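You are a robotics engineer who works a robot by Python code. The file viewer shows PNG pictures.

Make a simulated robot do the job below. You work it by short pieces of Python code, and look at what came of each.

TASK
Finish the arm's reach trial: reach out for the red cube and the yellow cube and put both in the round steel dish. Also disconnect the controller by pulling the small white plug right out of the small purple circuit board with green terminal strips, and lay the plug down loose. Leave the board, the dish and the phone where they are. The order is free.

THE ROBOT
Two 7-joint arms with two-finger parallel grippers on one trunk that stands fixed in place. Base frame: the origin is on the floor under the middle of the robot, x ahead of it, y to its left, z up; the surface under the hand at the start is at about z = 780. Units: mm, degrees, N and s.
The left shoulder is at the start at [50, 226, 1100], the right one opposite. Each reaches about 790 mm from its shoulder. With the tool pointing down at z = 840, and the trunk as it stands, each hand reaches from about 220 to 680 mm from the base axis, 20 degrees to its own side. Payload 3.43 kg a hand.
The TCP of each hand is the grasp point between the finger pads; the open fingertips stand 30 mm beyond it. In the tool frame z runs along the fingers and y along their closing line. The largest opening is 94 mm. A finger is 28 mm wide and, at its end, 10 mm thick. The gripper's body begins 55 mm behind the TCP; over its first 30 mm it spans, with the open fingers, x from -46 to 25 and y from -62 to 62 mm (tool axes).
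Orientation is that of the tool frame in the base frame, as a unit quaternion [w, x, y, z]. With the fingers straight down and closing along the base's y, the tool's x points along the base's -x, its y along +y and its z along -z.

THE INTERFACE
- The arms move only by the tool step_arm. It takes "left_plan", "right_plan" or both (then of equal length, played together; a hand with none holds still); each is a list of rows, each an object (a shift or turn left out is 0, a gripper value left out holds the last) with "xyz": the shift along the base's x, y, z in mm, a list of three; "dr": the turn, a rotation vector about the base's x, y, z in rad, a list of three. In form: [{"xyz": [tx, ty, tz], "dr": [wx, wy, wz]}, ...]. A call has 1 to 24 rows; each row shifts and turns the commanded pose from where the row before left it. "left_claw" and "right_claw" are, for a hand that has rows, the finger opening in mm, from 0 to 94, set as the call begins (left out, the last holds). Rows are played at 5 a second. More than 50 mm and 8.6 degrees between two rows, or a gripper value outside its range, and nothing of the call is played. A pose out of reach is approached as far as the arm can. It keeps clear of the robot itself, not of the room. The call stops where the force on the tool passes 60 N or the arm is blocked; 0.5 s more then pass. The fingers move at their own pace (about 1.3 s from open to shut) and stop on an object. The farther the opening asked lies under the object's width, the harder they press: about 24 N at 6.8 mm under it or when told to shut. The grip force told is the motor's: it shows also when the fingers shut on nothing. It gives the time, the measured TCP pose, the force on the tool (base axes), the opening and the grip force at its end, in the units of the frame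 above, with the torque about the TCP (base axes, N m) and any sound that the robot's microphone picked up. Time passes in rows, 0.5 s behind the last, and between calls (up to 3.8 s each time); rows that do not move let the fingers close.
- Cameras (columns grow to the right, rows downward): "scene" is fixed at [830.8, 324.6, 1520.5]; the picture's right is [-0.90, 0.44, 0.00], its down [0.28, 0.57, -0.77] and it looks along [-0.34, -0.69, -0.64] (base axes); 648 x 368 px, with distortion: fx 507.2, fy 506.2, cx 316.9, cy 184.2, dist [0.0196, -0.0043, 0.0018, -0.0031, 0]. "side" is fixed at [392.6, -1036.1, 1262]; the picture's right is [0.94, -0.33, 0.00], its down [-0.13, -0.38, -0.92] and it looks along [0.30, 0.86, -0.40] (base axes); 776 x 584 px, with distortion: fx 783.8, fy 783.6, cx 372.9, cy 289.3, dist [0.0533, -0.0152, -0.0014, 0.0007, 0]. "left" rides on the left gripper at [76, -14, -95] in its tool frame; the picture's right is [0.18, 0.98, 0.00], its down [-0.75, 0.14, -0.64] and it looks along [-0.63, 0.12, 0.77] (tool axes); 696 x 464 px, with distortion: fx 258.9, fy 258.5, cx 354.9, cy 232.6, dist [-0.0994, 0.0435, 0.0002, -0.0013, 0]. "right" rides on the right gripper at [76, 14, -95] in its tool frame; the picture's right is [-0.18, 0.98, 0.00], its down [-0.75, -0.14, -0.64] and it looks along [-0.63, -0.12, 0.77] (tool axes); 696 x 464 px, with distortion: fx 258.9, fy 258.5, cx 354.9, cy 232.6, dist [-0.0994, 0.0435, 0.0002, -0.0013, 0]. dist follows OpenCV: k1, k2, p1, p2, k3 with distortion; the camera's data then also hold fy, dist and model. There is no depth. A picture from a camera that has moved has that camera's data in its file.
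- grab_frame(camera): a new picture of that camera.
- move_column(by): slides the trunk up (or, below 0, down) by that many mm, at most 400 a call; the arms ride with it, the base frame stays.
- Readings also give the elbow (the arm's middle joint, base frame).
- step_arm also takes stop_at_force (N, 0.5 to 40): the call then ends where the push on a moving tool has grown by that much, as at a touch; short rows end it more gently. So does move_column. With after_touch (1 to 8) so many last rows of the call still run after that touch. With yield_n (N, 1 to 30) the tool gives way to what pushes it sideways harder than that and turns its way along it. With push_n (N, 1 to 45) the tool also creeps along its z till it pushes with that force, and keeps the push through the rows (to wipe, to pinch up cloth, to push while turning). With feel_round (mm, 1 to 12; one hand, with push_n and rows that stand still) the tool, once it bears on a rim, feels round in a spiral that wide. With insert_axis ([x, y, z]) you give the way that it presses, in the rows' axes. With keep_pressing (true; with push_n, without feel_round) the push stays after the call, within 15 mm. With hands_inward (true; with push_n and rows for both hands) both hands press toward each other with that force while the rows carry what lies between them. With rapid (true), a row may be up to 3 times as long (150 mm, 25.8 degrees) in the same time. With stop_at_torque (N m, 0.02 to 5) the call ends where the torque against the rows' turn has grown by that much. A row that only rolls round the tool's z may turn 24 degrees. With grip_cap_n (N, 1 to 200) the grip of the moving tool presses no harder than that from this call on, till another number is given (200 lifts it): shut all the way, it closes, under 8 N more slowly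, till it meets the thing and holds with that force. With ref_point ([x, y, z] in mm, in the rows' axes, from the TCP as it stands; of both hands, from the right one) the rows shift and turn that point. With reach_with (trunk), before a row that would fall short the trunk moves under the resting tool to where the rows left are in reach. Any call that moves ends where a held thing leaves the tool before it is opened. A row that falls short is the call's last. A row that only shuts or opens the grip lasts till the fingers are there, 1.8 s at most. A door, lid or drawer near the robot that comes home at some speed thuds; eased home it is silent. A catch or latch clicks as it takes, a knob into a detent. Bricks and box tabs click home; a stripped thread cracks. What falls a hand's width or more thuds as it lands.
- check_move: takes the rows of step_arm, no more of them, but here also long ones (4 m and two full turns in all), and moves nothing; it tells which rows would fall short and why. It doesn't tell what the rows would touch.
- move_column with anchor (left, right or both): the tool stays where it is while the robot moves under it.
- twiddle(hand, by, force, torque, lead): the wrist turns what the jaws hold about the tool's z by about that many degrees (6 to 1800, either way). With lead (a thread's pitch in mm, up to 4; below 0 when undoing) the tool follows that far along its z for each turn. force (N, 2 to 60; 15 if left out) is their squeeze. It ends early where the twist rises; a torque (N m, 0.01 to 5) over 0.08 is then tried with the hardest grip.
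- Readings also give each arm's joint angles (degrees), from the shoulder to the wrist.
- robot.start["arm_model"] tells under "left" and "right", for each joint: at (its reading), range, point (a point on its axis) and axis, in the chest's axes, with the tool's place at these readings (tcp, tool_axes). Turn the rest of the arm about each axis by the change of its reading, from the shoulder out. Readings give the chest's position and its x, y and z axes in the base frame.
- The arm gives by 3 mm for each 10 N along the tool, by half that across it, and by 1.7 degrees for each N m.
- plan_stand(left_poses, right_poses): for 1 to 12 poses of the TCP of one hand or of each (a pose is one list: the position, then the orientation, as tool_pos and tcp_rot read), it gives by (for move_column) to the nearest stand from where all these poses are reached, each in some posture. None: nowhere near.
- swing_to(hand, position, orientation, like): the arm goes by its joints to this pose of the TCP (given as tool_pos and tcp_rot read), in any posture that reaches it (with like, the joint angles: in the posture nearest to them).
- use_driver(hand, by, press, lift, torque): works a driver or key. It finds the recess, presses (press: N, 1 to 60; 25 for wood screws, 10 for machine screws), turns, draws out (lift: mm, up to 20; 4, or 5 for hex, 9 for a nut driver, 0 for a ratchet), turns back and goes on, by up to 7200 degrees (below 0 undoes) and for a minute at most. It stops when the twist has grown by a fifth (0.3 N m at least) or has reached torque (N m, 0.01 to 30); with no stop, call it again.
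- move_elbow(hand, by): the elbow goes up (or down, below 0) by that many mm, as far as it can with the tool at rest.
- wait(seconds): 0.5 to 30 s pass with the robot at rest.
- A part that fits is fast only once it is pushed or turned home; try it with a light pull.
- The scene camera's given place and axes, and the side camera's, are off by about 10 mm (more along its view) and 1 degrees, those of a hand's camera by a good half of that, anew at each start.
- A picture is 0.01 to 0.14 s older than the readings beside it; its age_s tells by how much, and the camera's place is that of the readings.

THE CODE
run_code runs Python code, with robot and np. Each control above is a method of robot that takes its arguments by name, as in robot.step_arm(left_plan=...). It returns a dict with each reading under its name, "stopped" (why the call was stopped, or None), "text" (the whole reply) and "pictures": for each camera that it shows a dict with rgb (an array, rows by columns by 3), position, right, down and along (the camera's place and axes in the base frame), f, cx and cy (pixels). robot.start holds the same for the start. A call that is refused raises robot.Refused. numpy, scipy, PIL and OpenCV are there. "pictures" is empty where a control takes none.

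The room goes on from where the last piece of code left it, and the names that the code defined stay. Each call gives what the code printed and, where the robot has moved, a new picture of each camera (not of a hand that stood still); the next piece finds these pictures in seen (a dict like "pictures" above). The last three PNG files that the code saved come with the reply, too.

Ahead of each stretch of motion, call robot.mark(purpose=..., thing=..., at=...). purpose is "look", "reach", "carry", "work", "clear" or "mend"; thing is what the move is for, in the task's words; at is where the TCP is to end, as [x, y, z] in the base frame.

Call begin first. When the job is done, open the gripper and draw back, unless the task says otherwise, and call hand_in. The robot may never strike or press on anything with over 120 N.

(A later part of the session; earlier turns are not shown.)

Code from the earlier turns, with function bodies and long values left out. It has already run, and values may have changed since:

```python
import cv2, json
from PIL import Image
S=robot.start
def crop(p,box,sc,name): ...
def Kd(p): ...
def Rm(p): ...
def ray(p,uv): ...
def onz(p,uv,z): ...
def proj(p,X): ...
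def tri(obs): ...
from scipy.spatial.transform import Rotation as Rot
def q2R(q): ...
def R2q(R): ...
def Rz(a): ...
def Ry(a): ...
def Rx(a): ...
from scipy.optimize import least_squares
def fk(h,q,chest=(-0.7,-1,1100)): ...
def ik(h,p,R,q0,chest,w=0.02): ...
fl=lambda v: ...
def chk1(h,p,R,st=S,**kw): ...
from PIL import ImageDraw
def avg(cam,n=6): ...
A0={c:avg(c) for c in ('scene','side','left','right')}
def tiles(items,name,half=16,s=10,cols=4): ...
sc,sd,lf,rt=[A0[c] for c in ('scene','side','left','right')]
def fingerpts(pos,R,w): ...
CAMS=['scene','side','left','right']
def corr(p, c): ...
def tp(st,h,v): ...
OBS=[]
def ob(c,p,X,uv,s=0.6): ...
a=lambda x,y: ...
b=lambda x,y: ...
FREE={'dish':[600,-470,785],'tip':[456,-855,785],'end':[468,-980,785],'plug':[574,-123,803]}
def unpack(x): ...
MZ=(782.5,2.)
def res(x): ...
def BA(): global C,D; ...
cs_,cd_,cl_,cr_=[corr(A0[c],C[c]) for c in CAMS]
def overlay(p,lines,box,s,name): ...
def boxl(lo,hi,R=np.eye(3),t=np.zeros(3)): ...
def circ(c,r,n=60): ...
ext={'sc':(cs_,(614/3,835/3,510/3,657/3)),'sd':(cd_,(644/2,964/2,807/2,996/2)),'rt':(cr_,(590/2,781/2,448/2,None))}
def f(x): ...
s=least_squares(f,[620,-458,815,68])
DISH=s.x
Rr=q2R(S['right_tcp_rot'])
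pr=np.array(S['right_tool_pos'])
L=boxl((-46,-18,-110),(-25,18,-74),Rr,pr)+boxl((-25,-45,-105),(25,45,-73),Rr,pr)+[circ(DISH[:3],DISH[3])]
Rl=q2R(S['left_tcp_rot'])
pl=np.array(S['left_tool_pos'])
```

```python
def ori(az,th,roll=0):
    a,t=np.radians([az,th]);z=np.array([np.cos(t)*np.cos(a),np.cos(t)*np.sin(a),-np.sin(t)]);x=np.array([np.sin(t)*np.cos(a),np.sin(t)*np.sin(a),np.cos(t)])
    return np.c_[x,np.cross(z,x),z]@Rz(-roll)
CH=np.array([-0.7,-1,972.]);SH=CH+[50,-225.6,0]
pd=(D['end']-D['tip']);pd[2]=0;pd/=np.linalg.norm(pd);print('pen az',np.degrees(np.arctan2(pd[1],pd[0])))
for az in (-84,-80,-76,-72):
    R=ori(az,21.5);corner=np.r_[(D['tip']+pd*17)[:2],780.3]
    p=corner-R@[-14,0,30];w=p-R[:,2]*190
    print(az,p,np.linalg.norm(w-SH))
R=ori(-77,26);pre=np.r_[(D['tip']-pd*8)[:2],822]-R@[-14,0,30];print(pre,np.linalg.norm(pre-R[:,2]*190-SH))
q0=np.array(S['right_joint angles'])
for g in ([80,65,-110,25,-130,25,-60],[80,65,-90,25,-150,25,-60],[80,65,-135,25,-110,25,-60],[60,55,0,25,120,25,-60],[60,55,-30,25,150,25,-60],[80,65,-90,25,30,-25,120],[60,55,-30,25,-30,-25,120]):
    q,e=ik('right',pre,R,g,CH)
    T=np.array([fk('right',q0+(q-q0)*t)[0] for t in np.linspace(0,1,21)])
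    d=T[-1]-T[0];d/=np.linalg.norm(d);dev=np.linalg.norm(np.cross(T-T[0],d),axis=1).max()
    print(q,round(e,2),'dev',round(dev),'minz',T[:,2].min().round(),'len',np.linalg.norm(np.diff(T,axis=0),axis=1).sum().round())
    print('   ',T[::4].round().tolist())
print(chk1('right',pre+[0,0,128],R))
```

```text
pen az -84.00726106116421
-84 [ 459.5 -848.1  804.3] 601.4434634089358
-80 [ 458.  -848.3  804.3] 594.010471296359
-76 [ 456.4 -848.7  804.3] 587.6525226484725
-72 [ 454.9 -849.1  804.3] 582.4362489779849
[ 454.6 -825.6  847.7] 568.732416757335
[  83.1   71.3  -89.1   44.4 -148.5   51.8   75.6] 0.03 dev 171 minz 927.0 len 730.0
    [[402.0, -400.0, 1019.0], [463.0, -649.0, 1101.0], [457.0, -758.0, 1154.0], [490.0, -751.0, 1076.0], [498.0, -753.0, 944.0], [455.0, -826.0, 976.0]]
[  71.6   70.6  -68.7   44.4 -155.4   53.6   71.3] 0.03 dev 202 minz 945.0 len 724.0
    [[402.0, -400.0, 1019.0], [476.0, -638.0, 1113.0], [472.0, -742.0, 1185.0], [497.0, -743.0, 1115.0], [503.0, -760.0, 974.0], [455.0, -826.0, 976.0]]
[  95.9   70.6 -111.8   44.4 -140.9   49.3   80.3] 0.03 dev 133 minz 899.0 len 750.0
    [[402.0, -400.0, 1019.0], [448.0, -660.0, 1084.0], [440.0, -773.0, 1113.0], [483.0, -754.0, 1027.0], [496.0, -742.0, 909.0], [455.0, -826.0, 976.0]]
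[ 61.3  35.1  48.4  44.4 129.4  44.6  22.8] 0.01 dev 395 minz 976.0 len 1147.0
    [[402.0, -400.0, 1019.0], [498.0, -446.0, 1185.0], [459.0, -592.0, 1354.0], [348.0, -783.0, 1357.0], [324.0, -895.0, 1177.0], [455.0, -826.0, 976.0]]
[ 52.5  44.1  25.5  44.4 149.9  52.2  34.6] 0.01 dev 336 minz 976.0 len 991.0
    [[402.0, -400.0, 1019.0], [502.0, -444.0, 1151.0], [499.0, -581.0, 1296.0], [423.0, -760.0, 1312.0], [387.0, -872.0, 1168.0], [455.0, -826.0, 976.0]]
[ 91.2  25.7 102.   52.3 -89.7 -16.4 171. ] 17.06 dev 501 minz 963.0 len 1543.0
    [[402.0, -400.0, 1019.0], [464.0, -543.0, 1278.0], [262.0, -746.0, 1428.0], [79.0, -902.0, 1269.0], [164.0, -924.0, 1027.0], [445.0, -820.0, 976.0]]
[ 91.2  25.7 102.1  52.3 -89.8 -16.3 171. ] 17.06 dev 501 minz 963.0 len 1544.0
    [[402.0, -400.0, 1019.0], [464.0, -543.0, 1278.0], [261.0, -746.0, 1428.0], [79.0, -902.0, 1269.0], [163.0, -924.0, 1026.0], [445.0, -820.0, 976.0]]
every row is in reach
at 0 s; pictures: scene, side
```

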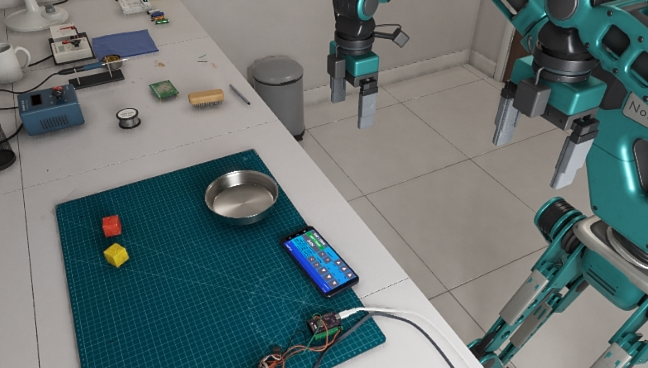

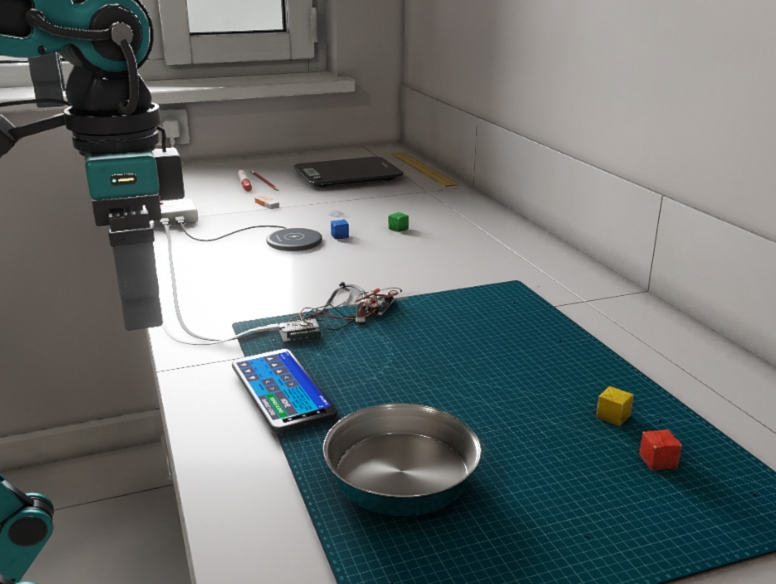

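```python
from scipy.spatial.transform import Slerp
from scipy.optimize import brentq
thg=np.radians(21.5);PD=np.array([np.sin(thg),0,np.cos(thg)]);PT=np.array([-10.2,0,30])+104*PD
def wd(p,R): return np.linalg.norm(p-R[:,2]*190-SH)
def penpose(c,psi,th=24,sc_=14,zc=799,gap=17.5,roll=90):
    R=ori(0,th,roll);d=R@PD;R=Rz(psi-np.degrees(np.arctan2(d[1],d[0])))@R
    n=np.array([-np.sin(np.radians(psi)),np.cos(np.radians(psi))])
    return np.r_[np.array(c[:2])-n*gap,zc]-R@(PT-sc_*PD),R
def surf(lo,hi,st=3):
    g=[np.linspace(l,h,int((h-l)/st)+2) for l,h in zip(lo,hi)];X=np.array(np.meshgrid(*g)).reshape(3,-1).T
    return X[((X==lo)|(X==hi)).any(1)]
tt=np.linspace(0,2*np.pi,40)
BODY=np.vstack([surf((-46,-18,-95),(-25,18,-60)),surf((-25,-45,-105),(25,45,-55))]+[np.c_[40*np.cos(tt),40*np.sin(tt),0*tt+z] for z in range(-200,-100,5)])
def dishclear(p,R):
    X=BODY@R.T+p;rr=np.hypot(X[:,0]-DISH[0],X[:,1]-DISH[1])
    d=np.hypot(np.maximum(rr-DISH[3],0),np.maximum(X[:,2]-DISH[2],0))
    return d.min() if d.min()>0 else (X[rr<DISH[3],2].min()-DISH[2])
for th in (23,24,25,26,27):
  for psi in (-8,-3,2,7):
    p,R=penpose(D['red'],psi,th,sc_=12);print(th,psi,round(wd(p,R),1),round(dishclear(p,R),1),end=' | ')
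  print()
def sweep(c0,psi0,lim,th,sc_,psimax,rend,ds=5):
    c=np.array(c0[:2],float);psi=psi0;out=[(c.copy(),psi)]
    while np.hypot(*(c-SH[:2]))>rend and len(out)<100:
        c=c+ds*np.array([-np.sin(np.radians(psi)),np.cos(np.radians(psi))])
        for k in range(40):
            if psi+.1<=psimax and wd(*penpose(c,psi+.1,th,sc_))<lim: psi+=.1
        out.append((c.copy(),psi))
    return out
for n,psi0,s_ in (('red',-2,12),('yel',10,18)):
    o=sweep(D[n],psi0,595,26,s_,70,720)
    for c,psi in o[::4]+o[-1:]:
        p,R=penpose(c,psi,26,s_);print(n,c,round(psi),round(np.hypot(*(c-SH[:2]))),p,round(wd(p,R),1),round(dishclear(p,R),1))
# continuous IK along a straight step_arm path to the pre-grasp
R=ori(-77,26);q=q0.copy();sl=Slerp([0,1],Rot.from_matrix([Rr,R]))
for t in np.linspace(0,1,21):
    q,e=ik('right',pr+(pre+[0,0,128]-pr)*t,sl(t).as_matrix(),q,(-0.7,-1,1100),w=0.1)
    if round(t*20)%2==0: print(q,round(e,1))
```

```text
23 -8 600.9 2.7 | 23 -3 600.1 4.1 | 23 2 602.2 6.0 | 23 7 607.4 7.0 | 
24 -8 602.7 5.9 | 24 -3 601.8 7.2 | 24 2 603.9 9.1 | 24 7 609.0 10.1 | 
25 -8 604.6 8.8 | 25 -3 603.6 10.3 | 25 2 605.6 12.2 | 25 7 610.6 13.4 | 
26 -8 606.6 11.8 | 26 -3 605.6 13.2 | 26 2 607.5 15.4 | 26 7 612.4 16.6 | 
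27 -8 608.8 14.8 | 27 -3 607.7 16.3 | 27 2 609.5 18.4 | 27 7 614.3 19.7 | 
red [ 876.4 -511.6] -2 875 [ 772.  -505.3  849.7] 605.7 13.7
red [ 877.1 -491.6] -2 869 [ 772.7 -485.3  849.7] 599.9 10.9
red [ 877.8 -471.6] 1 864 [ 773.2 -470.6  849.7] 595.0 10.0
red [ 875.9 -451.7] 11 857 [ 772.8 -469.4  849.7] 594.9 11.1
red [ 871.1 -432.3] 18 847 [ 770.9 -462.3  849.7] 594.8 10.5
red [ 864.2 -413.6] 24 836 [ 767.7 -454.   849.7] 594.8 9.6
red [ 855.3 -395.7] 30 824 [ 763.2 -445.4  849.7] 594.8 9.4
red [ 844.7 -378.7] 35 810 [ 757.6 -436.7  849.7] 594.7 9.4
red [ 832.7 -362.7] 40 795 [ 751.1 -428.2  849.7] 594.7 9.4
red [ 819.3 -347.9] 45 779 [ 743.6 -420.1  849.7] 594.6 9.4
red [ 804.7 -334.2] 50 763 [ 735.3 -412.5  849.7] 594.8 9.4
red [ 789.  -321.8] 55 746 [ 726.1 -405.5  849.7] 594.6 9.4
red [ 772.4 -310.7] 59 728 [ 716.4 -399.1  849.7] 595.0 9.4
red [ 763.8 -305.7] 61 719 [ 711.2 -396.1  849.7] 594.9 9.4
yel [ 882.5 -427.6] 10 857 [ 784.4 -442.2  847.2] 597.0 13.0
yel [ 878.4 -408.1] 16 849 [ 782.6 -433.5  847.2] 595.0 12.6
yel [ 871.9 -389.2] 23 838 [ 779.7 -425.6  847.2] 594.8 12.3
yel [ 863.3 -371.1] 29 827 [ 775.5 -417.1  847.2] 594.9 11.8
yel [ 852.9 -354. ] 35 814 [ 770.  -408.4  847.2] 594.8 10.9
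yel [ 840.9 -338. ] 40 799 [ 763.4 -399.8  847.2] 594.7 9.7
yel [ 827.5 -323.2] 45 784 [ 755.9 -391.7  847.2] 594.9 8.3
yel [ 812.9 -309.6] 50 768 [ 747.4 -384.   847.2] 594.7 7.0
yel [ 797.1 -297.3] 55 751 [ 738.1 -376.9  847.2] 594.7 7.0
yel [ 780.4 -286.3] 60 734 [ 728.1 -370.5  847.2] 594.8 7.0
yel [ 767.3 -279. ] 63 720 [ 720.1 -366.2  847.2] 594.7 7.0
[-18.2 125.   14.  101.9 121.6 -77.   18.2] 0.0
[-22.3 126.4  13.6  95.3 118.1 -81.2   4.6] 0.0
[-26.2 127.8  12.7  89.4 113.5 -83.3  -8.4] 0.0
[-29.9 128.9  11.4  84.2 108.1 -83.3 -20.8] 0.0
[-33.3 129.6   9.6  79.6 102.3 -81.2 -32.4] 0.0
[-36.5 129.8   7.6  75.5  96.2 -77.3 -42.9] 0.0
[-39.6 129.4   5.5  71.6  90.1 -71.8 -52.3] 0.0
[-42.9 128.5   3.4  67.4  84.2 -64.7 -60.8] 0.0
[-46.9 127.3   1.7  62.2  78.6 -56.2 -68.5] 0.0
[-52.5 125.7   0.9  55.1  74.2 -46.  -75.9] 0.0
[-61.4 124.1   2.2  44.4  72.8 -34.1 -84.4] 0.1
at 0 s; pictures: none, as the robot has not moved
```

```python
ST=dict(S)
def upd(r,show=('right',)):
    global SH,CH
    ST.update({k:v for k,v in r.items() if k!='pictures'})
    if r.get('stopped'): print('STOPPED',r['stopped'])
    for h in show:
        R=q2R(ST[h+'_tcp_rot']);z=R[:,2]
        print(h,'t',ST['t'],ST[h+'_tool_pos'],'az %.1f pitch %.1f'%(np.degrees(np.arctan2(z[1],z[0])),np.degrees(np.arcsin(-z[2]))),'F',ST[h+'_ft_force'],'T',ST[h+'_wrist_torque'],'w',ST[h+'_grip_width'],ST[h+'_finger_force'],'q',ST[h+'_joint angles'],'elbow',ST[h+'_elbow'],'chest',ST['chest position'])
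    return r
def pose(h): return np.array(ST[h+'_tool_pos']),q2R(ST[h+'_tcp_rot'])
R=ori(-77,26)
robot.mark(purpose='reach',thing='grey stylus, to draw the out-of-reach red and yellow cubes nearer',at=[456,-846,804])
r=upd(robot.swing_to(hand='right',position=fl(pre+[0,0,128]),orientation=R2q(R),like=[83.1,71.3,-89.1,44.4,-148.5,51.8,75.6]))
print(r['text'])
```

```text
right t 6.4 [455.7, -824.7, 976.3] az -76.9 pitch 26.1 F [1.3, -0.2, -1.0] T [-0.03, -0.03, 0.01] w 93.9 0.1 q [79.4, 71.3, -82.3, 44.3, -150.4, 52.2, 73.9] elbow [163.2, -505.1, 1081.2] chest [-0.1, -0.5, 1098.8]
t: 6.4
left_tool_pos: [344.6, -30.8, 1129.5]
left_tcp_rot: [0.001, 0.0, 1.0, -0.001]
left_ft_force: [-0.4, 0.5, -0.4]
left_wrist_torque: [0.01, 0.02, 0.01]
left_grip_width: 94.1
left_finger_force: 0.1
left_joint angles: [113.9, 7.8, -74.9, 90.6, -65.0, 106.6, -90.3]
left_elbow: [323.6, 247.9, 1230.2]
right_tool_pos: [455.7, -824.7, 976.3]
right_tcp_rot: [0.328, 0.664, -0.529, 0.415]
right_ft_force: [1.3, -0.2, -1.0]
right_wrist_torque: [-0.03, -0.03, 0.01]
right_grip_width: 93.9
right_finger_force: 0.1
right_joint angles: [79.4, 71.3, -82.3, 44.3, -150.4, 52.2, 73.9]
right_elbow: [163.2, -505.1, 1081.2]
trunk travel left (down, up): [-128.0, 139.0]
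chest position: [-0.1, -0.5, 1098.8]
chest axes: [[1.0, 0.0, 0.0001], [0.0, 1.0, 0.0], [-0.0001, 0.0, 1.0]]
at 6 s; pictures: scene, right, side
```

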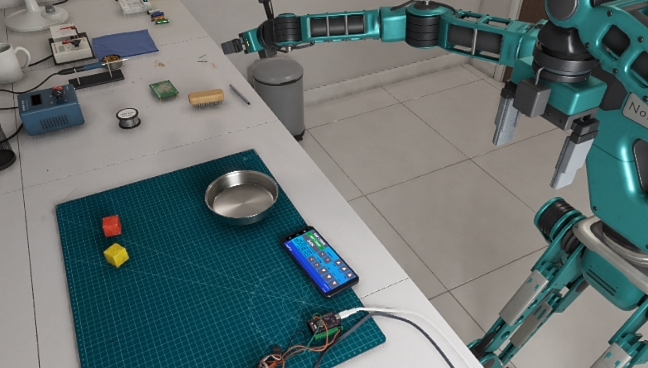

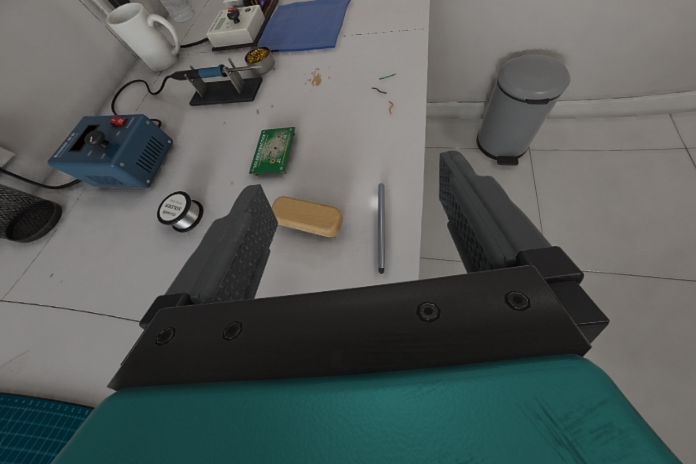

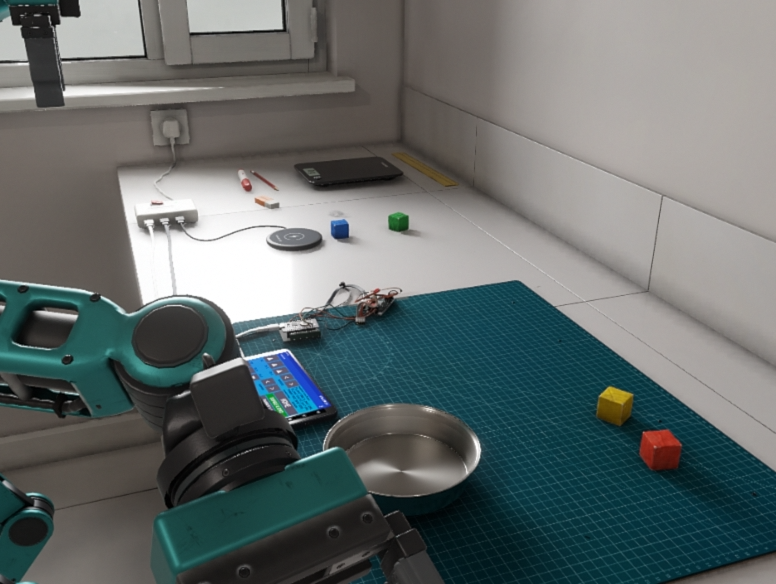

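```python
A1=avg('right',4)
r=upd(robot.move_column(by=-128),('right','left'))
print(r['trunk travel left (down, up)'],r['chest axes'])
A2=avg('right',4)
crop(A1,(340,170,420,290),8,'a.png')
Image.fromarray(A2['rgb']).resize((1392,928),Image.BICUBIC).save('b.png')
```

```text
right t 8.5 [453.9, -825.5, 848.3] az -76.8 pitch 26.2 F [-0.2, 0.2, -0.1] T [0.01, 0.01, -0.01] w 93.9 0.0 q [81.4, 71.4, -85.9, 44.1, -149.1, 51.7, 74.7] elbow [164.8, -507.6, 958.4] chest [-0.0, -0.6, 972.3]
left t 8.5 [345.1, -31.1, 1002.8] az -45.1 pitch 89.8 F [0.5, -0.3, 0.7] T [0.03, 0.01, -0.02] w 94.1 0.0 q [113.9, 7.8, -75.0, 90.8, -65.0, 106.5, -90.2] elbow [325.4, 245.5, 1100.5] chest [-0.0, -0.6, 972.3]
[0.0, 267.0] [[1.0, 0.0, 0.0], [0.0, 1.0, 0.0], [0.0, 0.0, 1.0]]
at 8 s; pictures: scene, right, left, side, a.png, b.png
```

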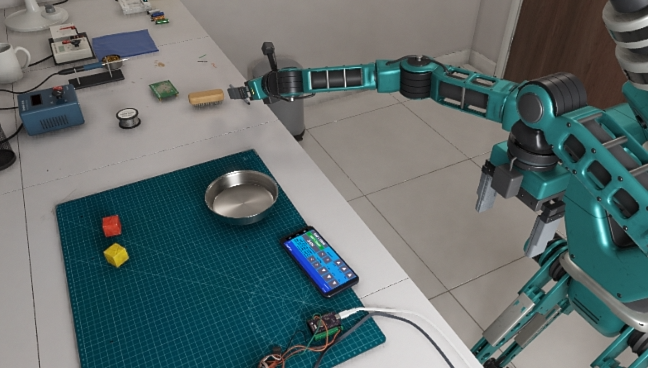

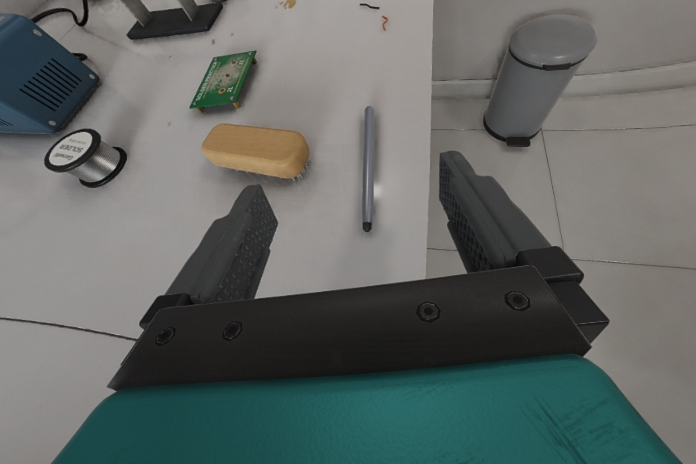

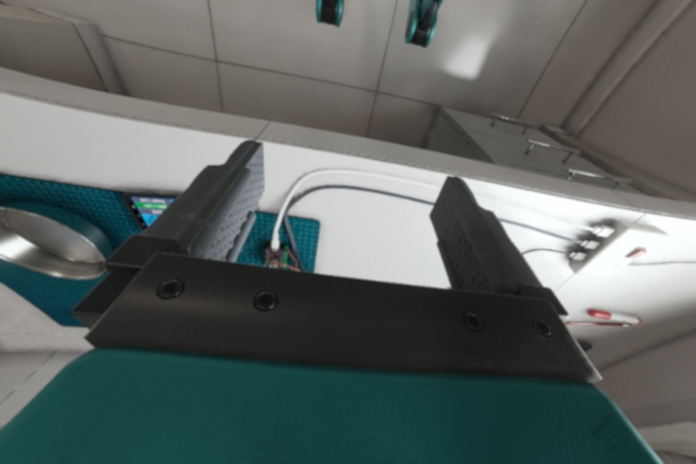

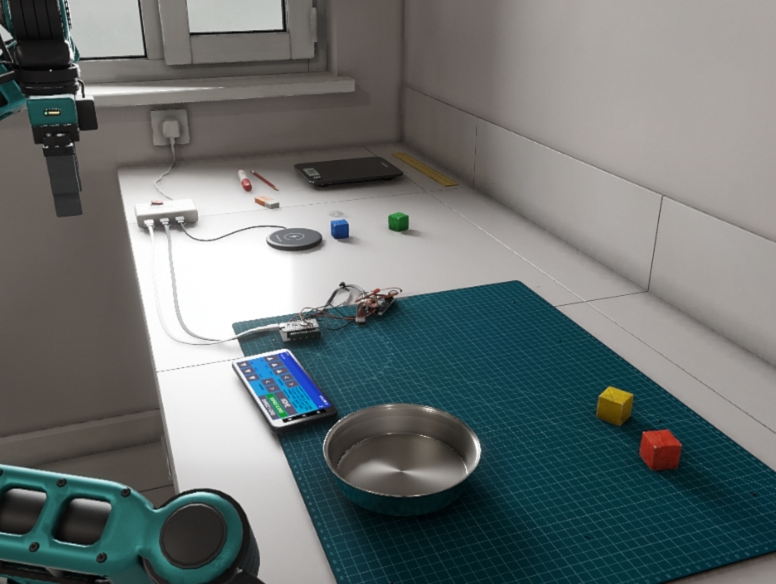

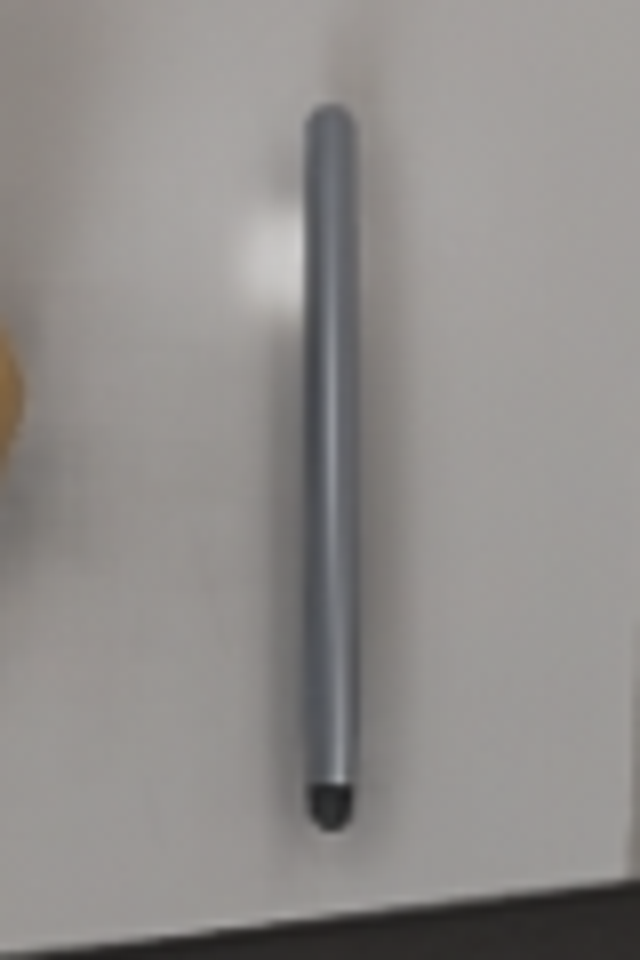

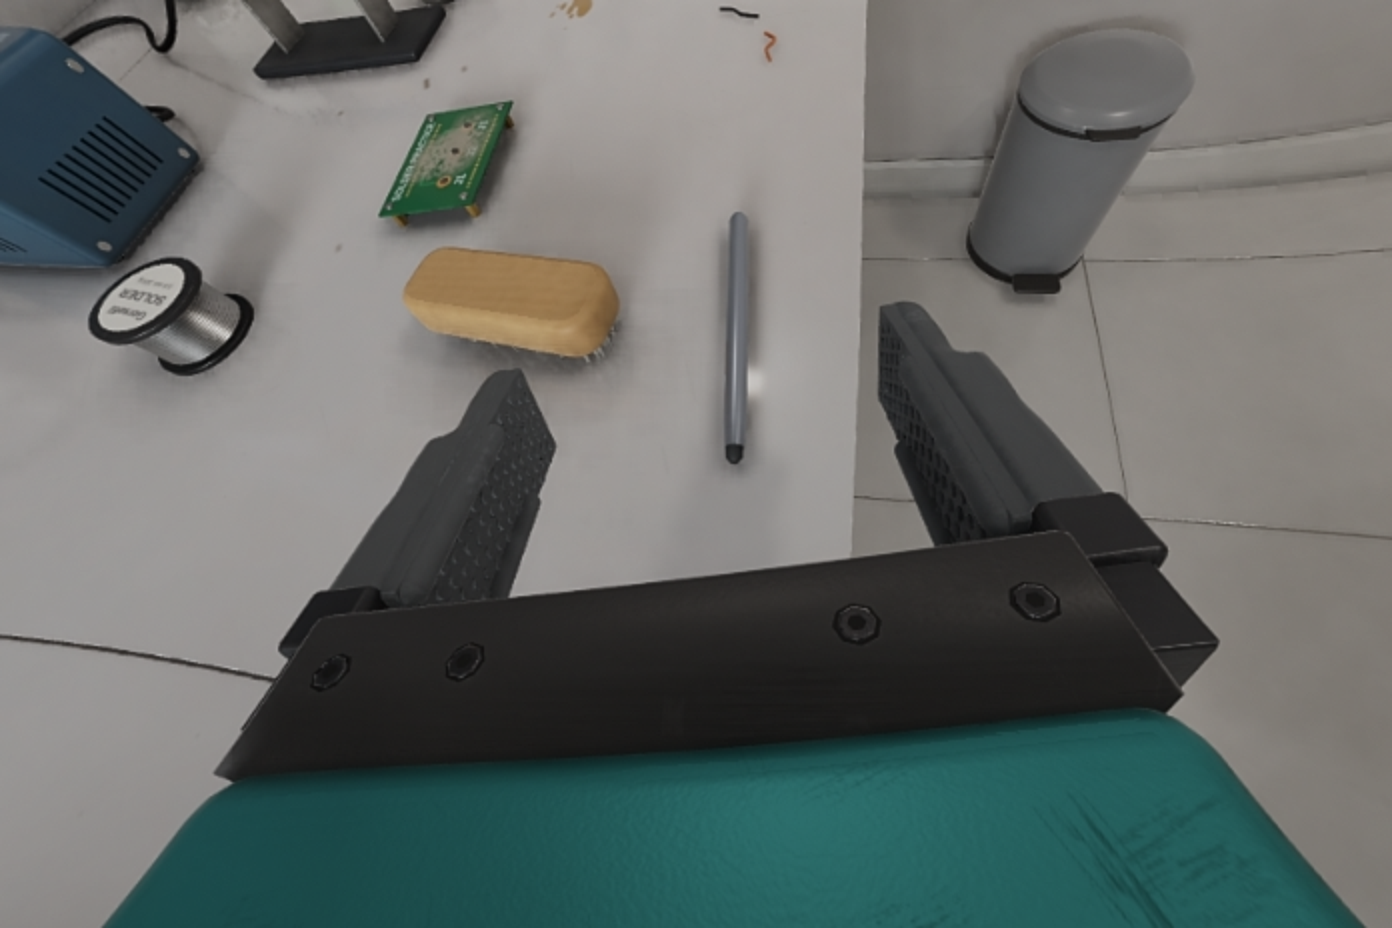

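```python
A2l=avg('left',4)
tiles([(A2,(367,227)),(A2,(369,109.5)),(A1,(380.8,270.8)),(A1,(380.8,185)),(A2,(277,222)),(A2,(439,199)),(A2l,(319,219)),(A2l,(254,140))],'a.png',half=12,s=14)
crop(A2,(345,195,390,240),18,'b.png')
c1,c2=corr(A1,C['right']),corr(A2,C['right'])
for p,uv in [(c2,(367,227)),(c2,(369,109.5)),(c1,(380.8,270.8)),(c1,(380.8,185))]: print(onz(p,uv,784.5))
print(proj(c2,[tp(ST,'right',v) for v in [(-14,-47,30),(-14,47,30),(14,-47,30),(14,47,30)]]))
print(proj(corr(A2l,C['left']),[D['mNL'],D['s1'],D['plug']]))
```

```text
[ 457.3 -854.8  784.5]
[ 470.5 -973.3  784.5]
[ 458.9 -855.   784.5]
[ 471.8 -973.3  784.5]
[[277.4 225.7]
 [436.8 201.9]
 [258.5 185.4]
 [437.4 155.1]]
[[320.3 220.3]
 [252.9 139.7]
 [274.  248. ]]
at 8 s; pictures: a.png, b.png
```

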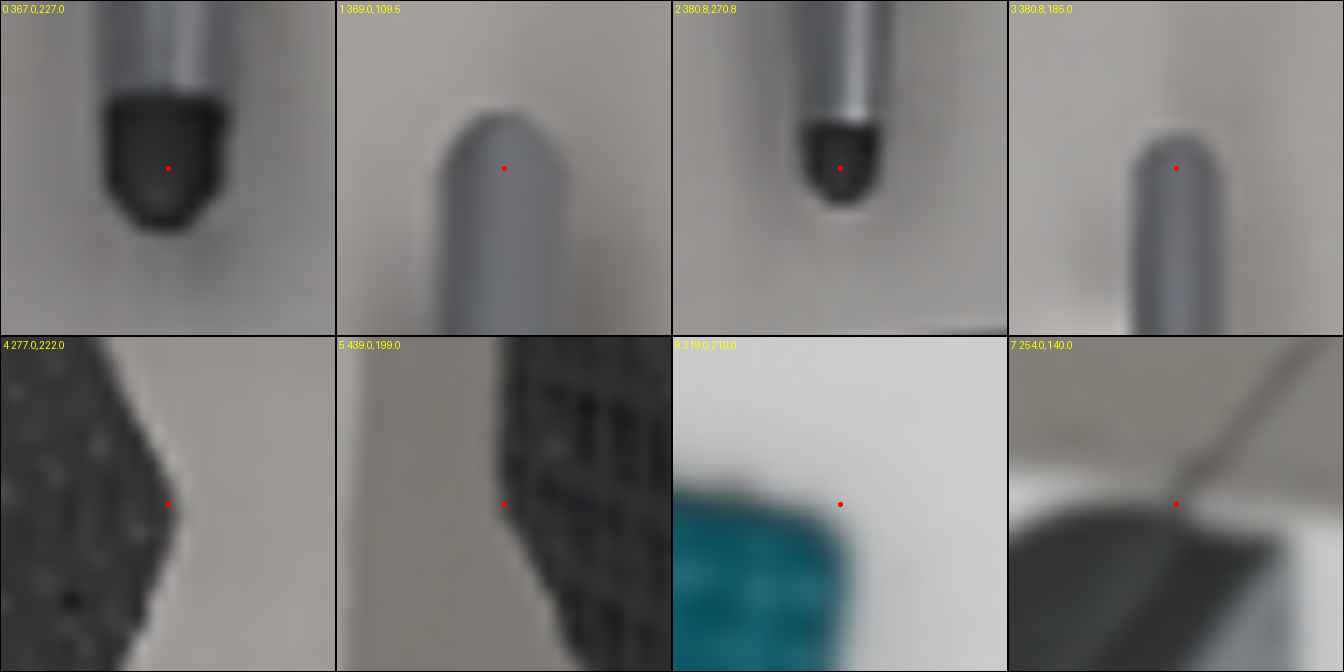

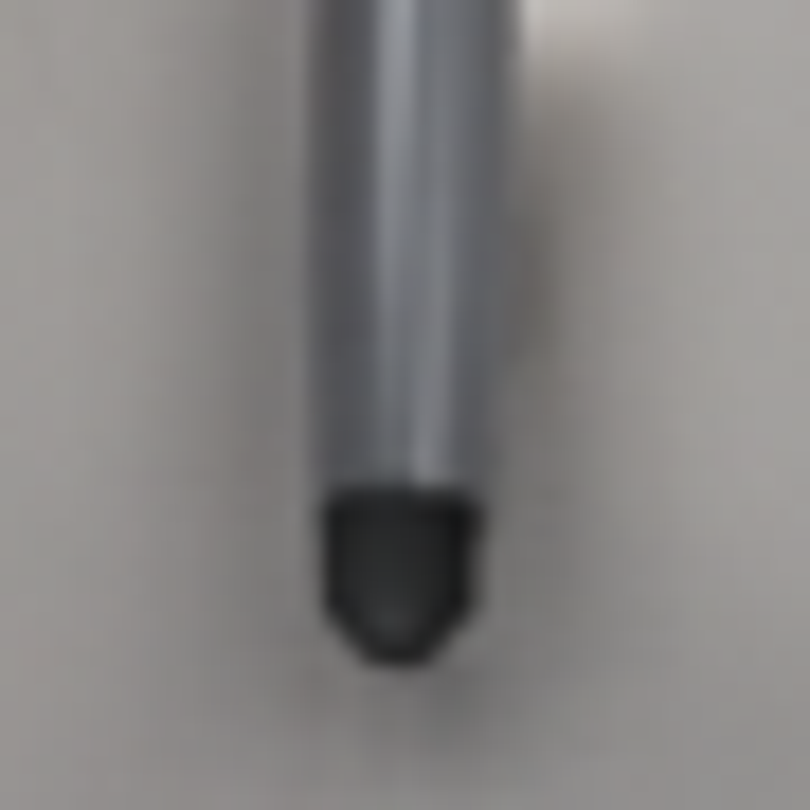

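```python
for p,n,uv in [(A2,'tip',(366.6,227)),(A2,'end',(368.9,109.8)),(A1,'tip',(380.9,270.8)),(A1,'end',(380.8,185.3))]: ob('right',p,n,uv,0.7)
ob('right',A2,tp(ST,'right',(-14,-47,30)),(278,222.7),2.0);ob('right',A2,tp(ST,'right',(-14,47,30)),(438.6,199),2.0)
ob('left',A2l,'mNL',(320.2,220.2));ob('left',A2l,'s1',(253.8,138.3))
BA()
CH=np.array(ST['chest position']);SH=CH+[50,-225.6,0]
def rows_from(poses,start):
    p,R=start;out=[]
    for p2,R2 in poses:
        out.append({'xyz':fl(p2-p),'dr':fl(Rot.from_matrix(R2@R.T).as_rotvec())});p,R=p2,R2
    return out
def chk(h,poses): return robot.check_move(**{h+'_plan':rows_from(poses,pose(h))})['text']
pd=(D['end']-D['tip']);pd[2]=0;pd/=np.linalg.norm(pd)
Rg=ori(-80,22);pg=np.r_[(D['tip']+pd*15)[:2],780.3]-Rg@[-14,0,30];print(pg,wd(pg,Rg))
def wpose(az,dist,z,R):
    h=np.sqrt(dist**2-(z-SH[2])**2);w=np.array([SH[0]+h*np.cos(np.radians(az)),SH[1]+h*np.sin(np.radians(az)),z]);return w+190*R[:,2],R
chain=[(pg,Rg),wpose(-48,585,940,ori(-72,24,10)),wpose(-35,585,965,ori(-45,24,50)),wpose(-20,590,965,ori(-18,24,90))]
o=sweep(D['yel'],6,595,25,18,60,725)
for c,psi in o[::12]+o[-1:]: chain.append(penpose(c,psi,25,18))
chain.append(wpose(-22,590,965,ori(-18,24,90)))
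print(chk('right',chain))
for s_ in (6,8,10,12,14,16,20):
    e=penpose(D['red'],-4,24,s_);print(s_,round(wd(*e),1),chk('right',chain+[e]))
```

```text
scene [-4.9  9.2  8. ] [0.35, -0.37, -0.56]
side [ 4.3 -1.4 -6.5] [0.21, 0.38, -0.55]
left [2.6 4.3 8.9] [0.55, -0.16, 0.52]
right [3.2 2.7 4.4] [-0.38, -0.08, 0.13]
mNL [522.7 -49.9 781.5]
mNR [ 523.7 -649.1  781.5]
mFR [ 973.4 -648.4  781.5]
mFL [972.5 -49.2 781.5]
s1 [ 413.8 -145.8  779. ]
s2 [ 415.4 -746.6  779. ]
red [ 876.6 -511.6  -11.5]
yel [ 882.6 -427.6  -59.2]
cs 27.573591717943064
mz 781.5155402288801
WL [449.7 599.3   0.1]
dish [ 620.3 -457.7  794.9]
tip [ 459.2 -856.   780.8]
end [ 471.7 -974.   783.7]
plug [ 576.9 -115.8  800.6]
rms 0.4990425199917351 [('side', 'mNL', [0.3, 1.9])]
[ 456.9 -848.7  804.5] 593.7638362517855
every row is in reach
6 595.8 every row is in reach
8 597.7 every row is in reach
10 599.5 every row is in reach
12 601.4 right hand would fall short: row 11 (row 11: the arm is stretched; short by 4.0 mm and 1.0 degrees; no clear posture reaches the last pose from here; with reach_with the robot looks for a place from which the rows are in reach)
14 603.2 right hand would fall short: row 11 (row 11: the arm is stretched; short by 8.0 mm and 2.0 degrees; no clear posture reaches the last pose from here; with reach_with the robot looks for a place from which the rows are in reach)
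16 605.1 right hand would fall short: row 11 (row 11: the arm is stretched; short by 12.0 mm and 3.0 degrees; no clear posture reaches the last pose from here; with reach_with the robot looks for a place from which the rows are in reach)
20 608.8 right hand would fall short: row 11 (row 11: the arm is stretched; short by 19.0 mm and 4.0 degrees; no clear posture reaches the last pose from here; with reach_with the robot looks for a place from which the rows are in reach)
at 8 s; pictures: scene, side
```

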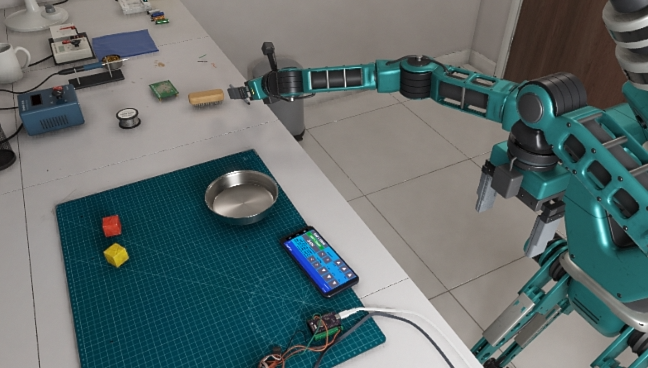

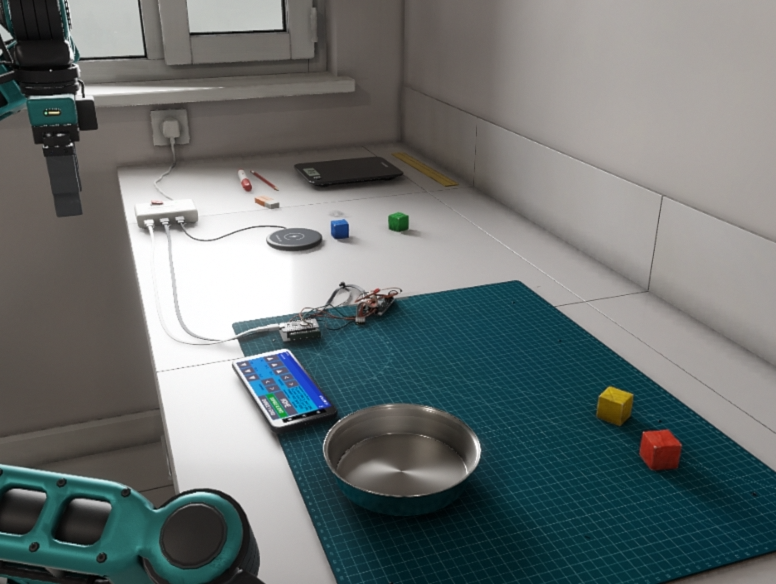

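```python
from scipy.interpolate import PchipInterpolator
def dense(poses,wrist=False,n=300):
    Ps=np.array([p-(190*R[:,2] if wrist else 0) for p,R in poses]);Q=np.array([Rot.from_matrix(R).as_quat() for p,R in poses])
    for i in range(1,len(Q)):
        if Q[i]@Q[i-1]<0: Q[i]*=-1
    u=np.r_[0,np.cumsum([max(np.linalg.norm(poses[i+1][0]-poses[i][0]),250*Rot.from_matrix(poses[i+1][1]@poses[i][1].T).magnitude(),1e-3) for i in range(len(poses)-1)])]
    t=np.linspace(0,u[-1],n)
    if wrist:
        d=Ps-SH;Ps=np.c_[np.linalg.norm(d,axis=1),np.arctan2(d[:,1],d[:,0]),d[:,2]]
    X=PchipInterpolator(u,Ps)(t);Rs=Rot.from_quat(PchipInterpolator(u,Q)(t)).as_matrix()
    if wrist:
        h=np.sqrt(X[:,0]**2-X[:,2]**2);X=SH+np.c_[h*np.cos(X[:,1]),h*np.sin(X[:,1]),X[:,2]]+190*Rs[:,:,2]
    return list(zip(X,Rs))
def timed(dn,v=30,w=6,n=None,ramp=2):
    c=np.r_[0,np.cumsum([max(np.linalg.norm(dn[i+1][0]-dn[i][0])/v,np.degrees(Rot.from_matrix(dn[i+1][1]@dn[i][1].T).magnitude())/w,1e-9) for i in range(len(dn)-1)])]
    if n is None: n=int(np.ceil(c[-1]))+ramp
    k=np.arange(n);sp=np.minimum(1,np.minimum(k+1,n-k)/(ramp+1));s=np.cumsum(sp)/sp.sum()*c[-1];s[-1]=c[-1]
    X=np.array([p for p,R in dn]);sl=Slerp(c,Rot.from_matrix([R for p,R in dn]))
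    return [(np.array([np.interp(x,c,X[:,j]) for j in range(3)]),sl(min(x,c[-1])).as_matrix()) for x in s]
CMD={'right':pose('right'),'left':pose('left')}
def plan(h,wps,v=30,w=6,n=None,wrist=False,ramp=2): return timed(dense([pose(h)]+list(wps),wrist),v,w,n,ramp)
def run(h,ps,claw=None,**kw):
    a={h+'_plan':rows_from(ps,pose(h))}
    if claw is not None: a[h+'_claw']=claw
    r=upd(robot.step_arm(**a,**kw),(h,));p,R=pose(h)
    print('  err',p-ps[-1][0],np.degrees(Rot.from_matrix(R@ps[-1][1].T).as_rotvec()),'wd',round(wd(p,R),1))
    for l in r['text'].split('\n'):
        if 'sound' in l or 'heard' in l: print(l)
    return r
PEN0=(onz(corr(A2,C['right']),(366.6,227),783.3),onz(corr(A2,C['right']),(368.9,109.8),783.3));print(PEN0)
pd=PEN0[1]-PEN0[0];pd/=np.linalg.norm(pd)
Rg=ori(-80.5,22);pg=np.r_[(PEN0[0]+pd*15)[:2],779.6]-Rg@[-14,0,30];print(pg,wd(pg,Rg))
r=run('right',plan('right',[(pg+[0,0,7],Rg)],v=10),claw=30)
```

```text
(array([ 458.4, -854.9,  783.3]), array([ 471.4, -974.6,  783.3]))
[ 456.3 -847.5  803.8] 593.3875680849545
right t 10.4 [458.1, -846.6, 810.4] az -80.9 pitch 21.7 F [-0.3, -1.0, 0.1] T [0.03, -0.02, 0.05] w 29.8 0.1 q [75.6, 60.5, -87.3, 23.6, -152.8, 42.7, 81.3] elbow [212.0, -480.7, 932.0] chest [-0.1, -0.6, 972.2]
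  err [ 1.8  0.9 -0.4] [-0.4  0.3 -0.3] wd 593.3
at 10 s; pictures: scene, right, side
```

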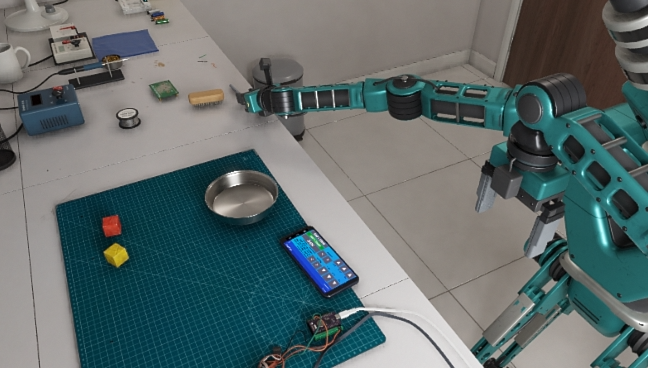

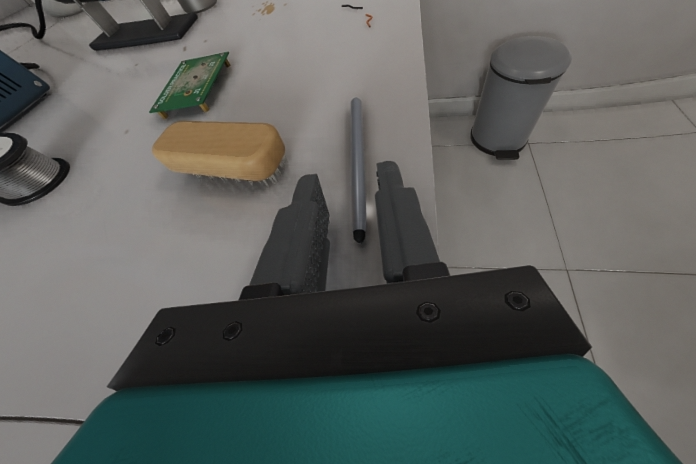

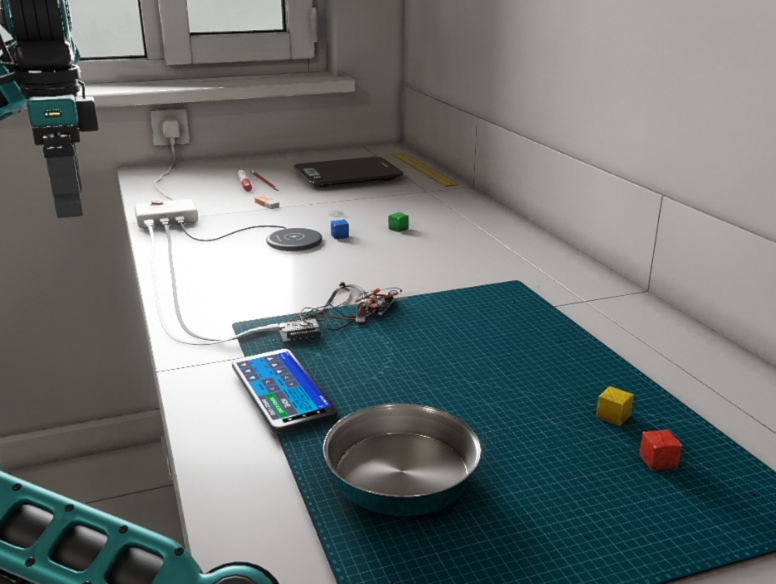

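```python
A3=avg('right',4);c3=corr(A3,C['right']);p,R=pose('right')
L=boxl((-14,-24.9,8),(14,-14.9,30),R,p)+boxl((-14,14.9,8),(14,24.9,30),R,p)+[np.array(PEN0)]
overlay(c3,L,(280,140,430,290),7,'a.png')
t3=onz(c3,(359.5,237),783.3);print(t3,onz(c3,(356.5,101),783.3),tp(ST,'right',(-14,0,30)),tp(ST,'right',(-46,0,-60)))
```

```text
[ 455.4 -855.9  783.3] [ 468.8 -978.7  783.3] [ 461.6 -869.   786.3] [ 446.3 -774.8  789.9]
at 10 s; pictures: a.png
```

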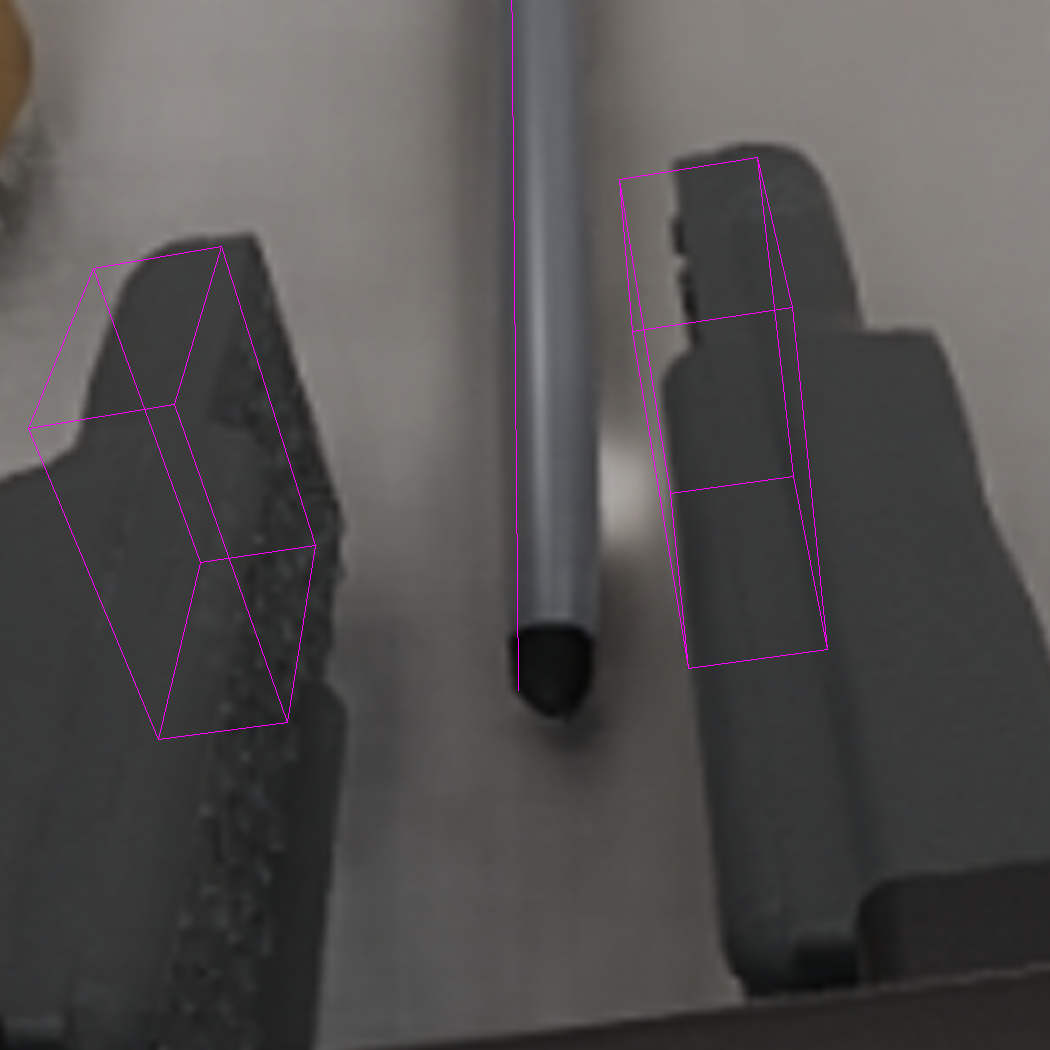

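```python
def intool(pic,p,R): return R.T@(np.array(pic['position'])-p), Rm(pic)@R
base=intool(A0['right'],pr,Rr)
for pic,(p,R) in [(A0['right'],(pr,Rr)),(A1,(np.array([455.7,-824.7,976.3]),q2R([0.328,0.664,-0.529,0.415]))),(A3,pose('right')),(seen['right'],pose('right'))]:
    t,M=intool(pic,p,R);print(t,np.degrees(Rot.from_matrix(M@base[1].T).as_rotvec()).round(2).tolist())
g=robot.grab_frame(camera='right');print(g['text'])
crop(seen['right'],(280,140,430,290),7,'a.png')
```

```text
[ 76.   12.3 -95. ] [0.0, 0.0, 0.0]
[ 75.7  13.5 -94.2] [0.03, 0.14, 0.09]
[ 76.3  16.7 -93.1] [0.02, 0.16, 0.29]
[ 76.3  16.7 -93.1] [0.02, 0.16, 0.29]
taken
at 10 s; pictures: a.png
```

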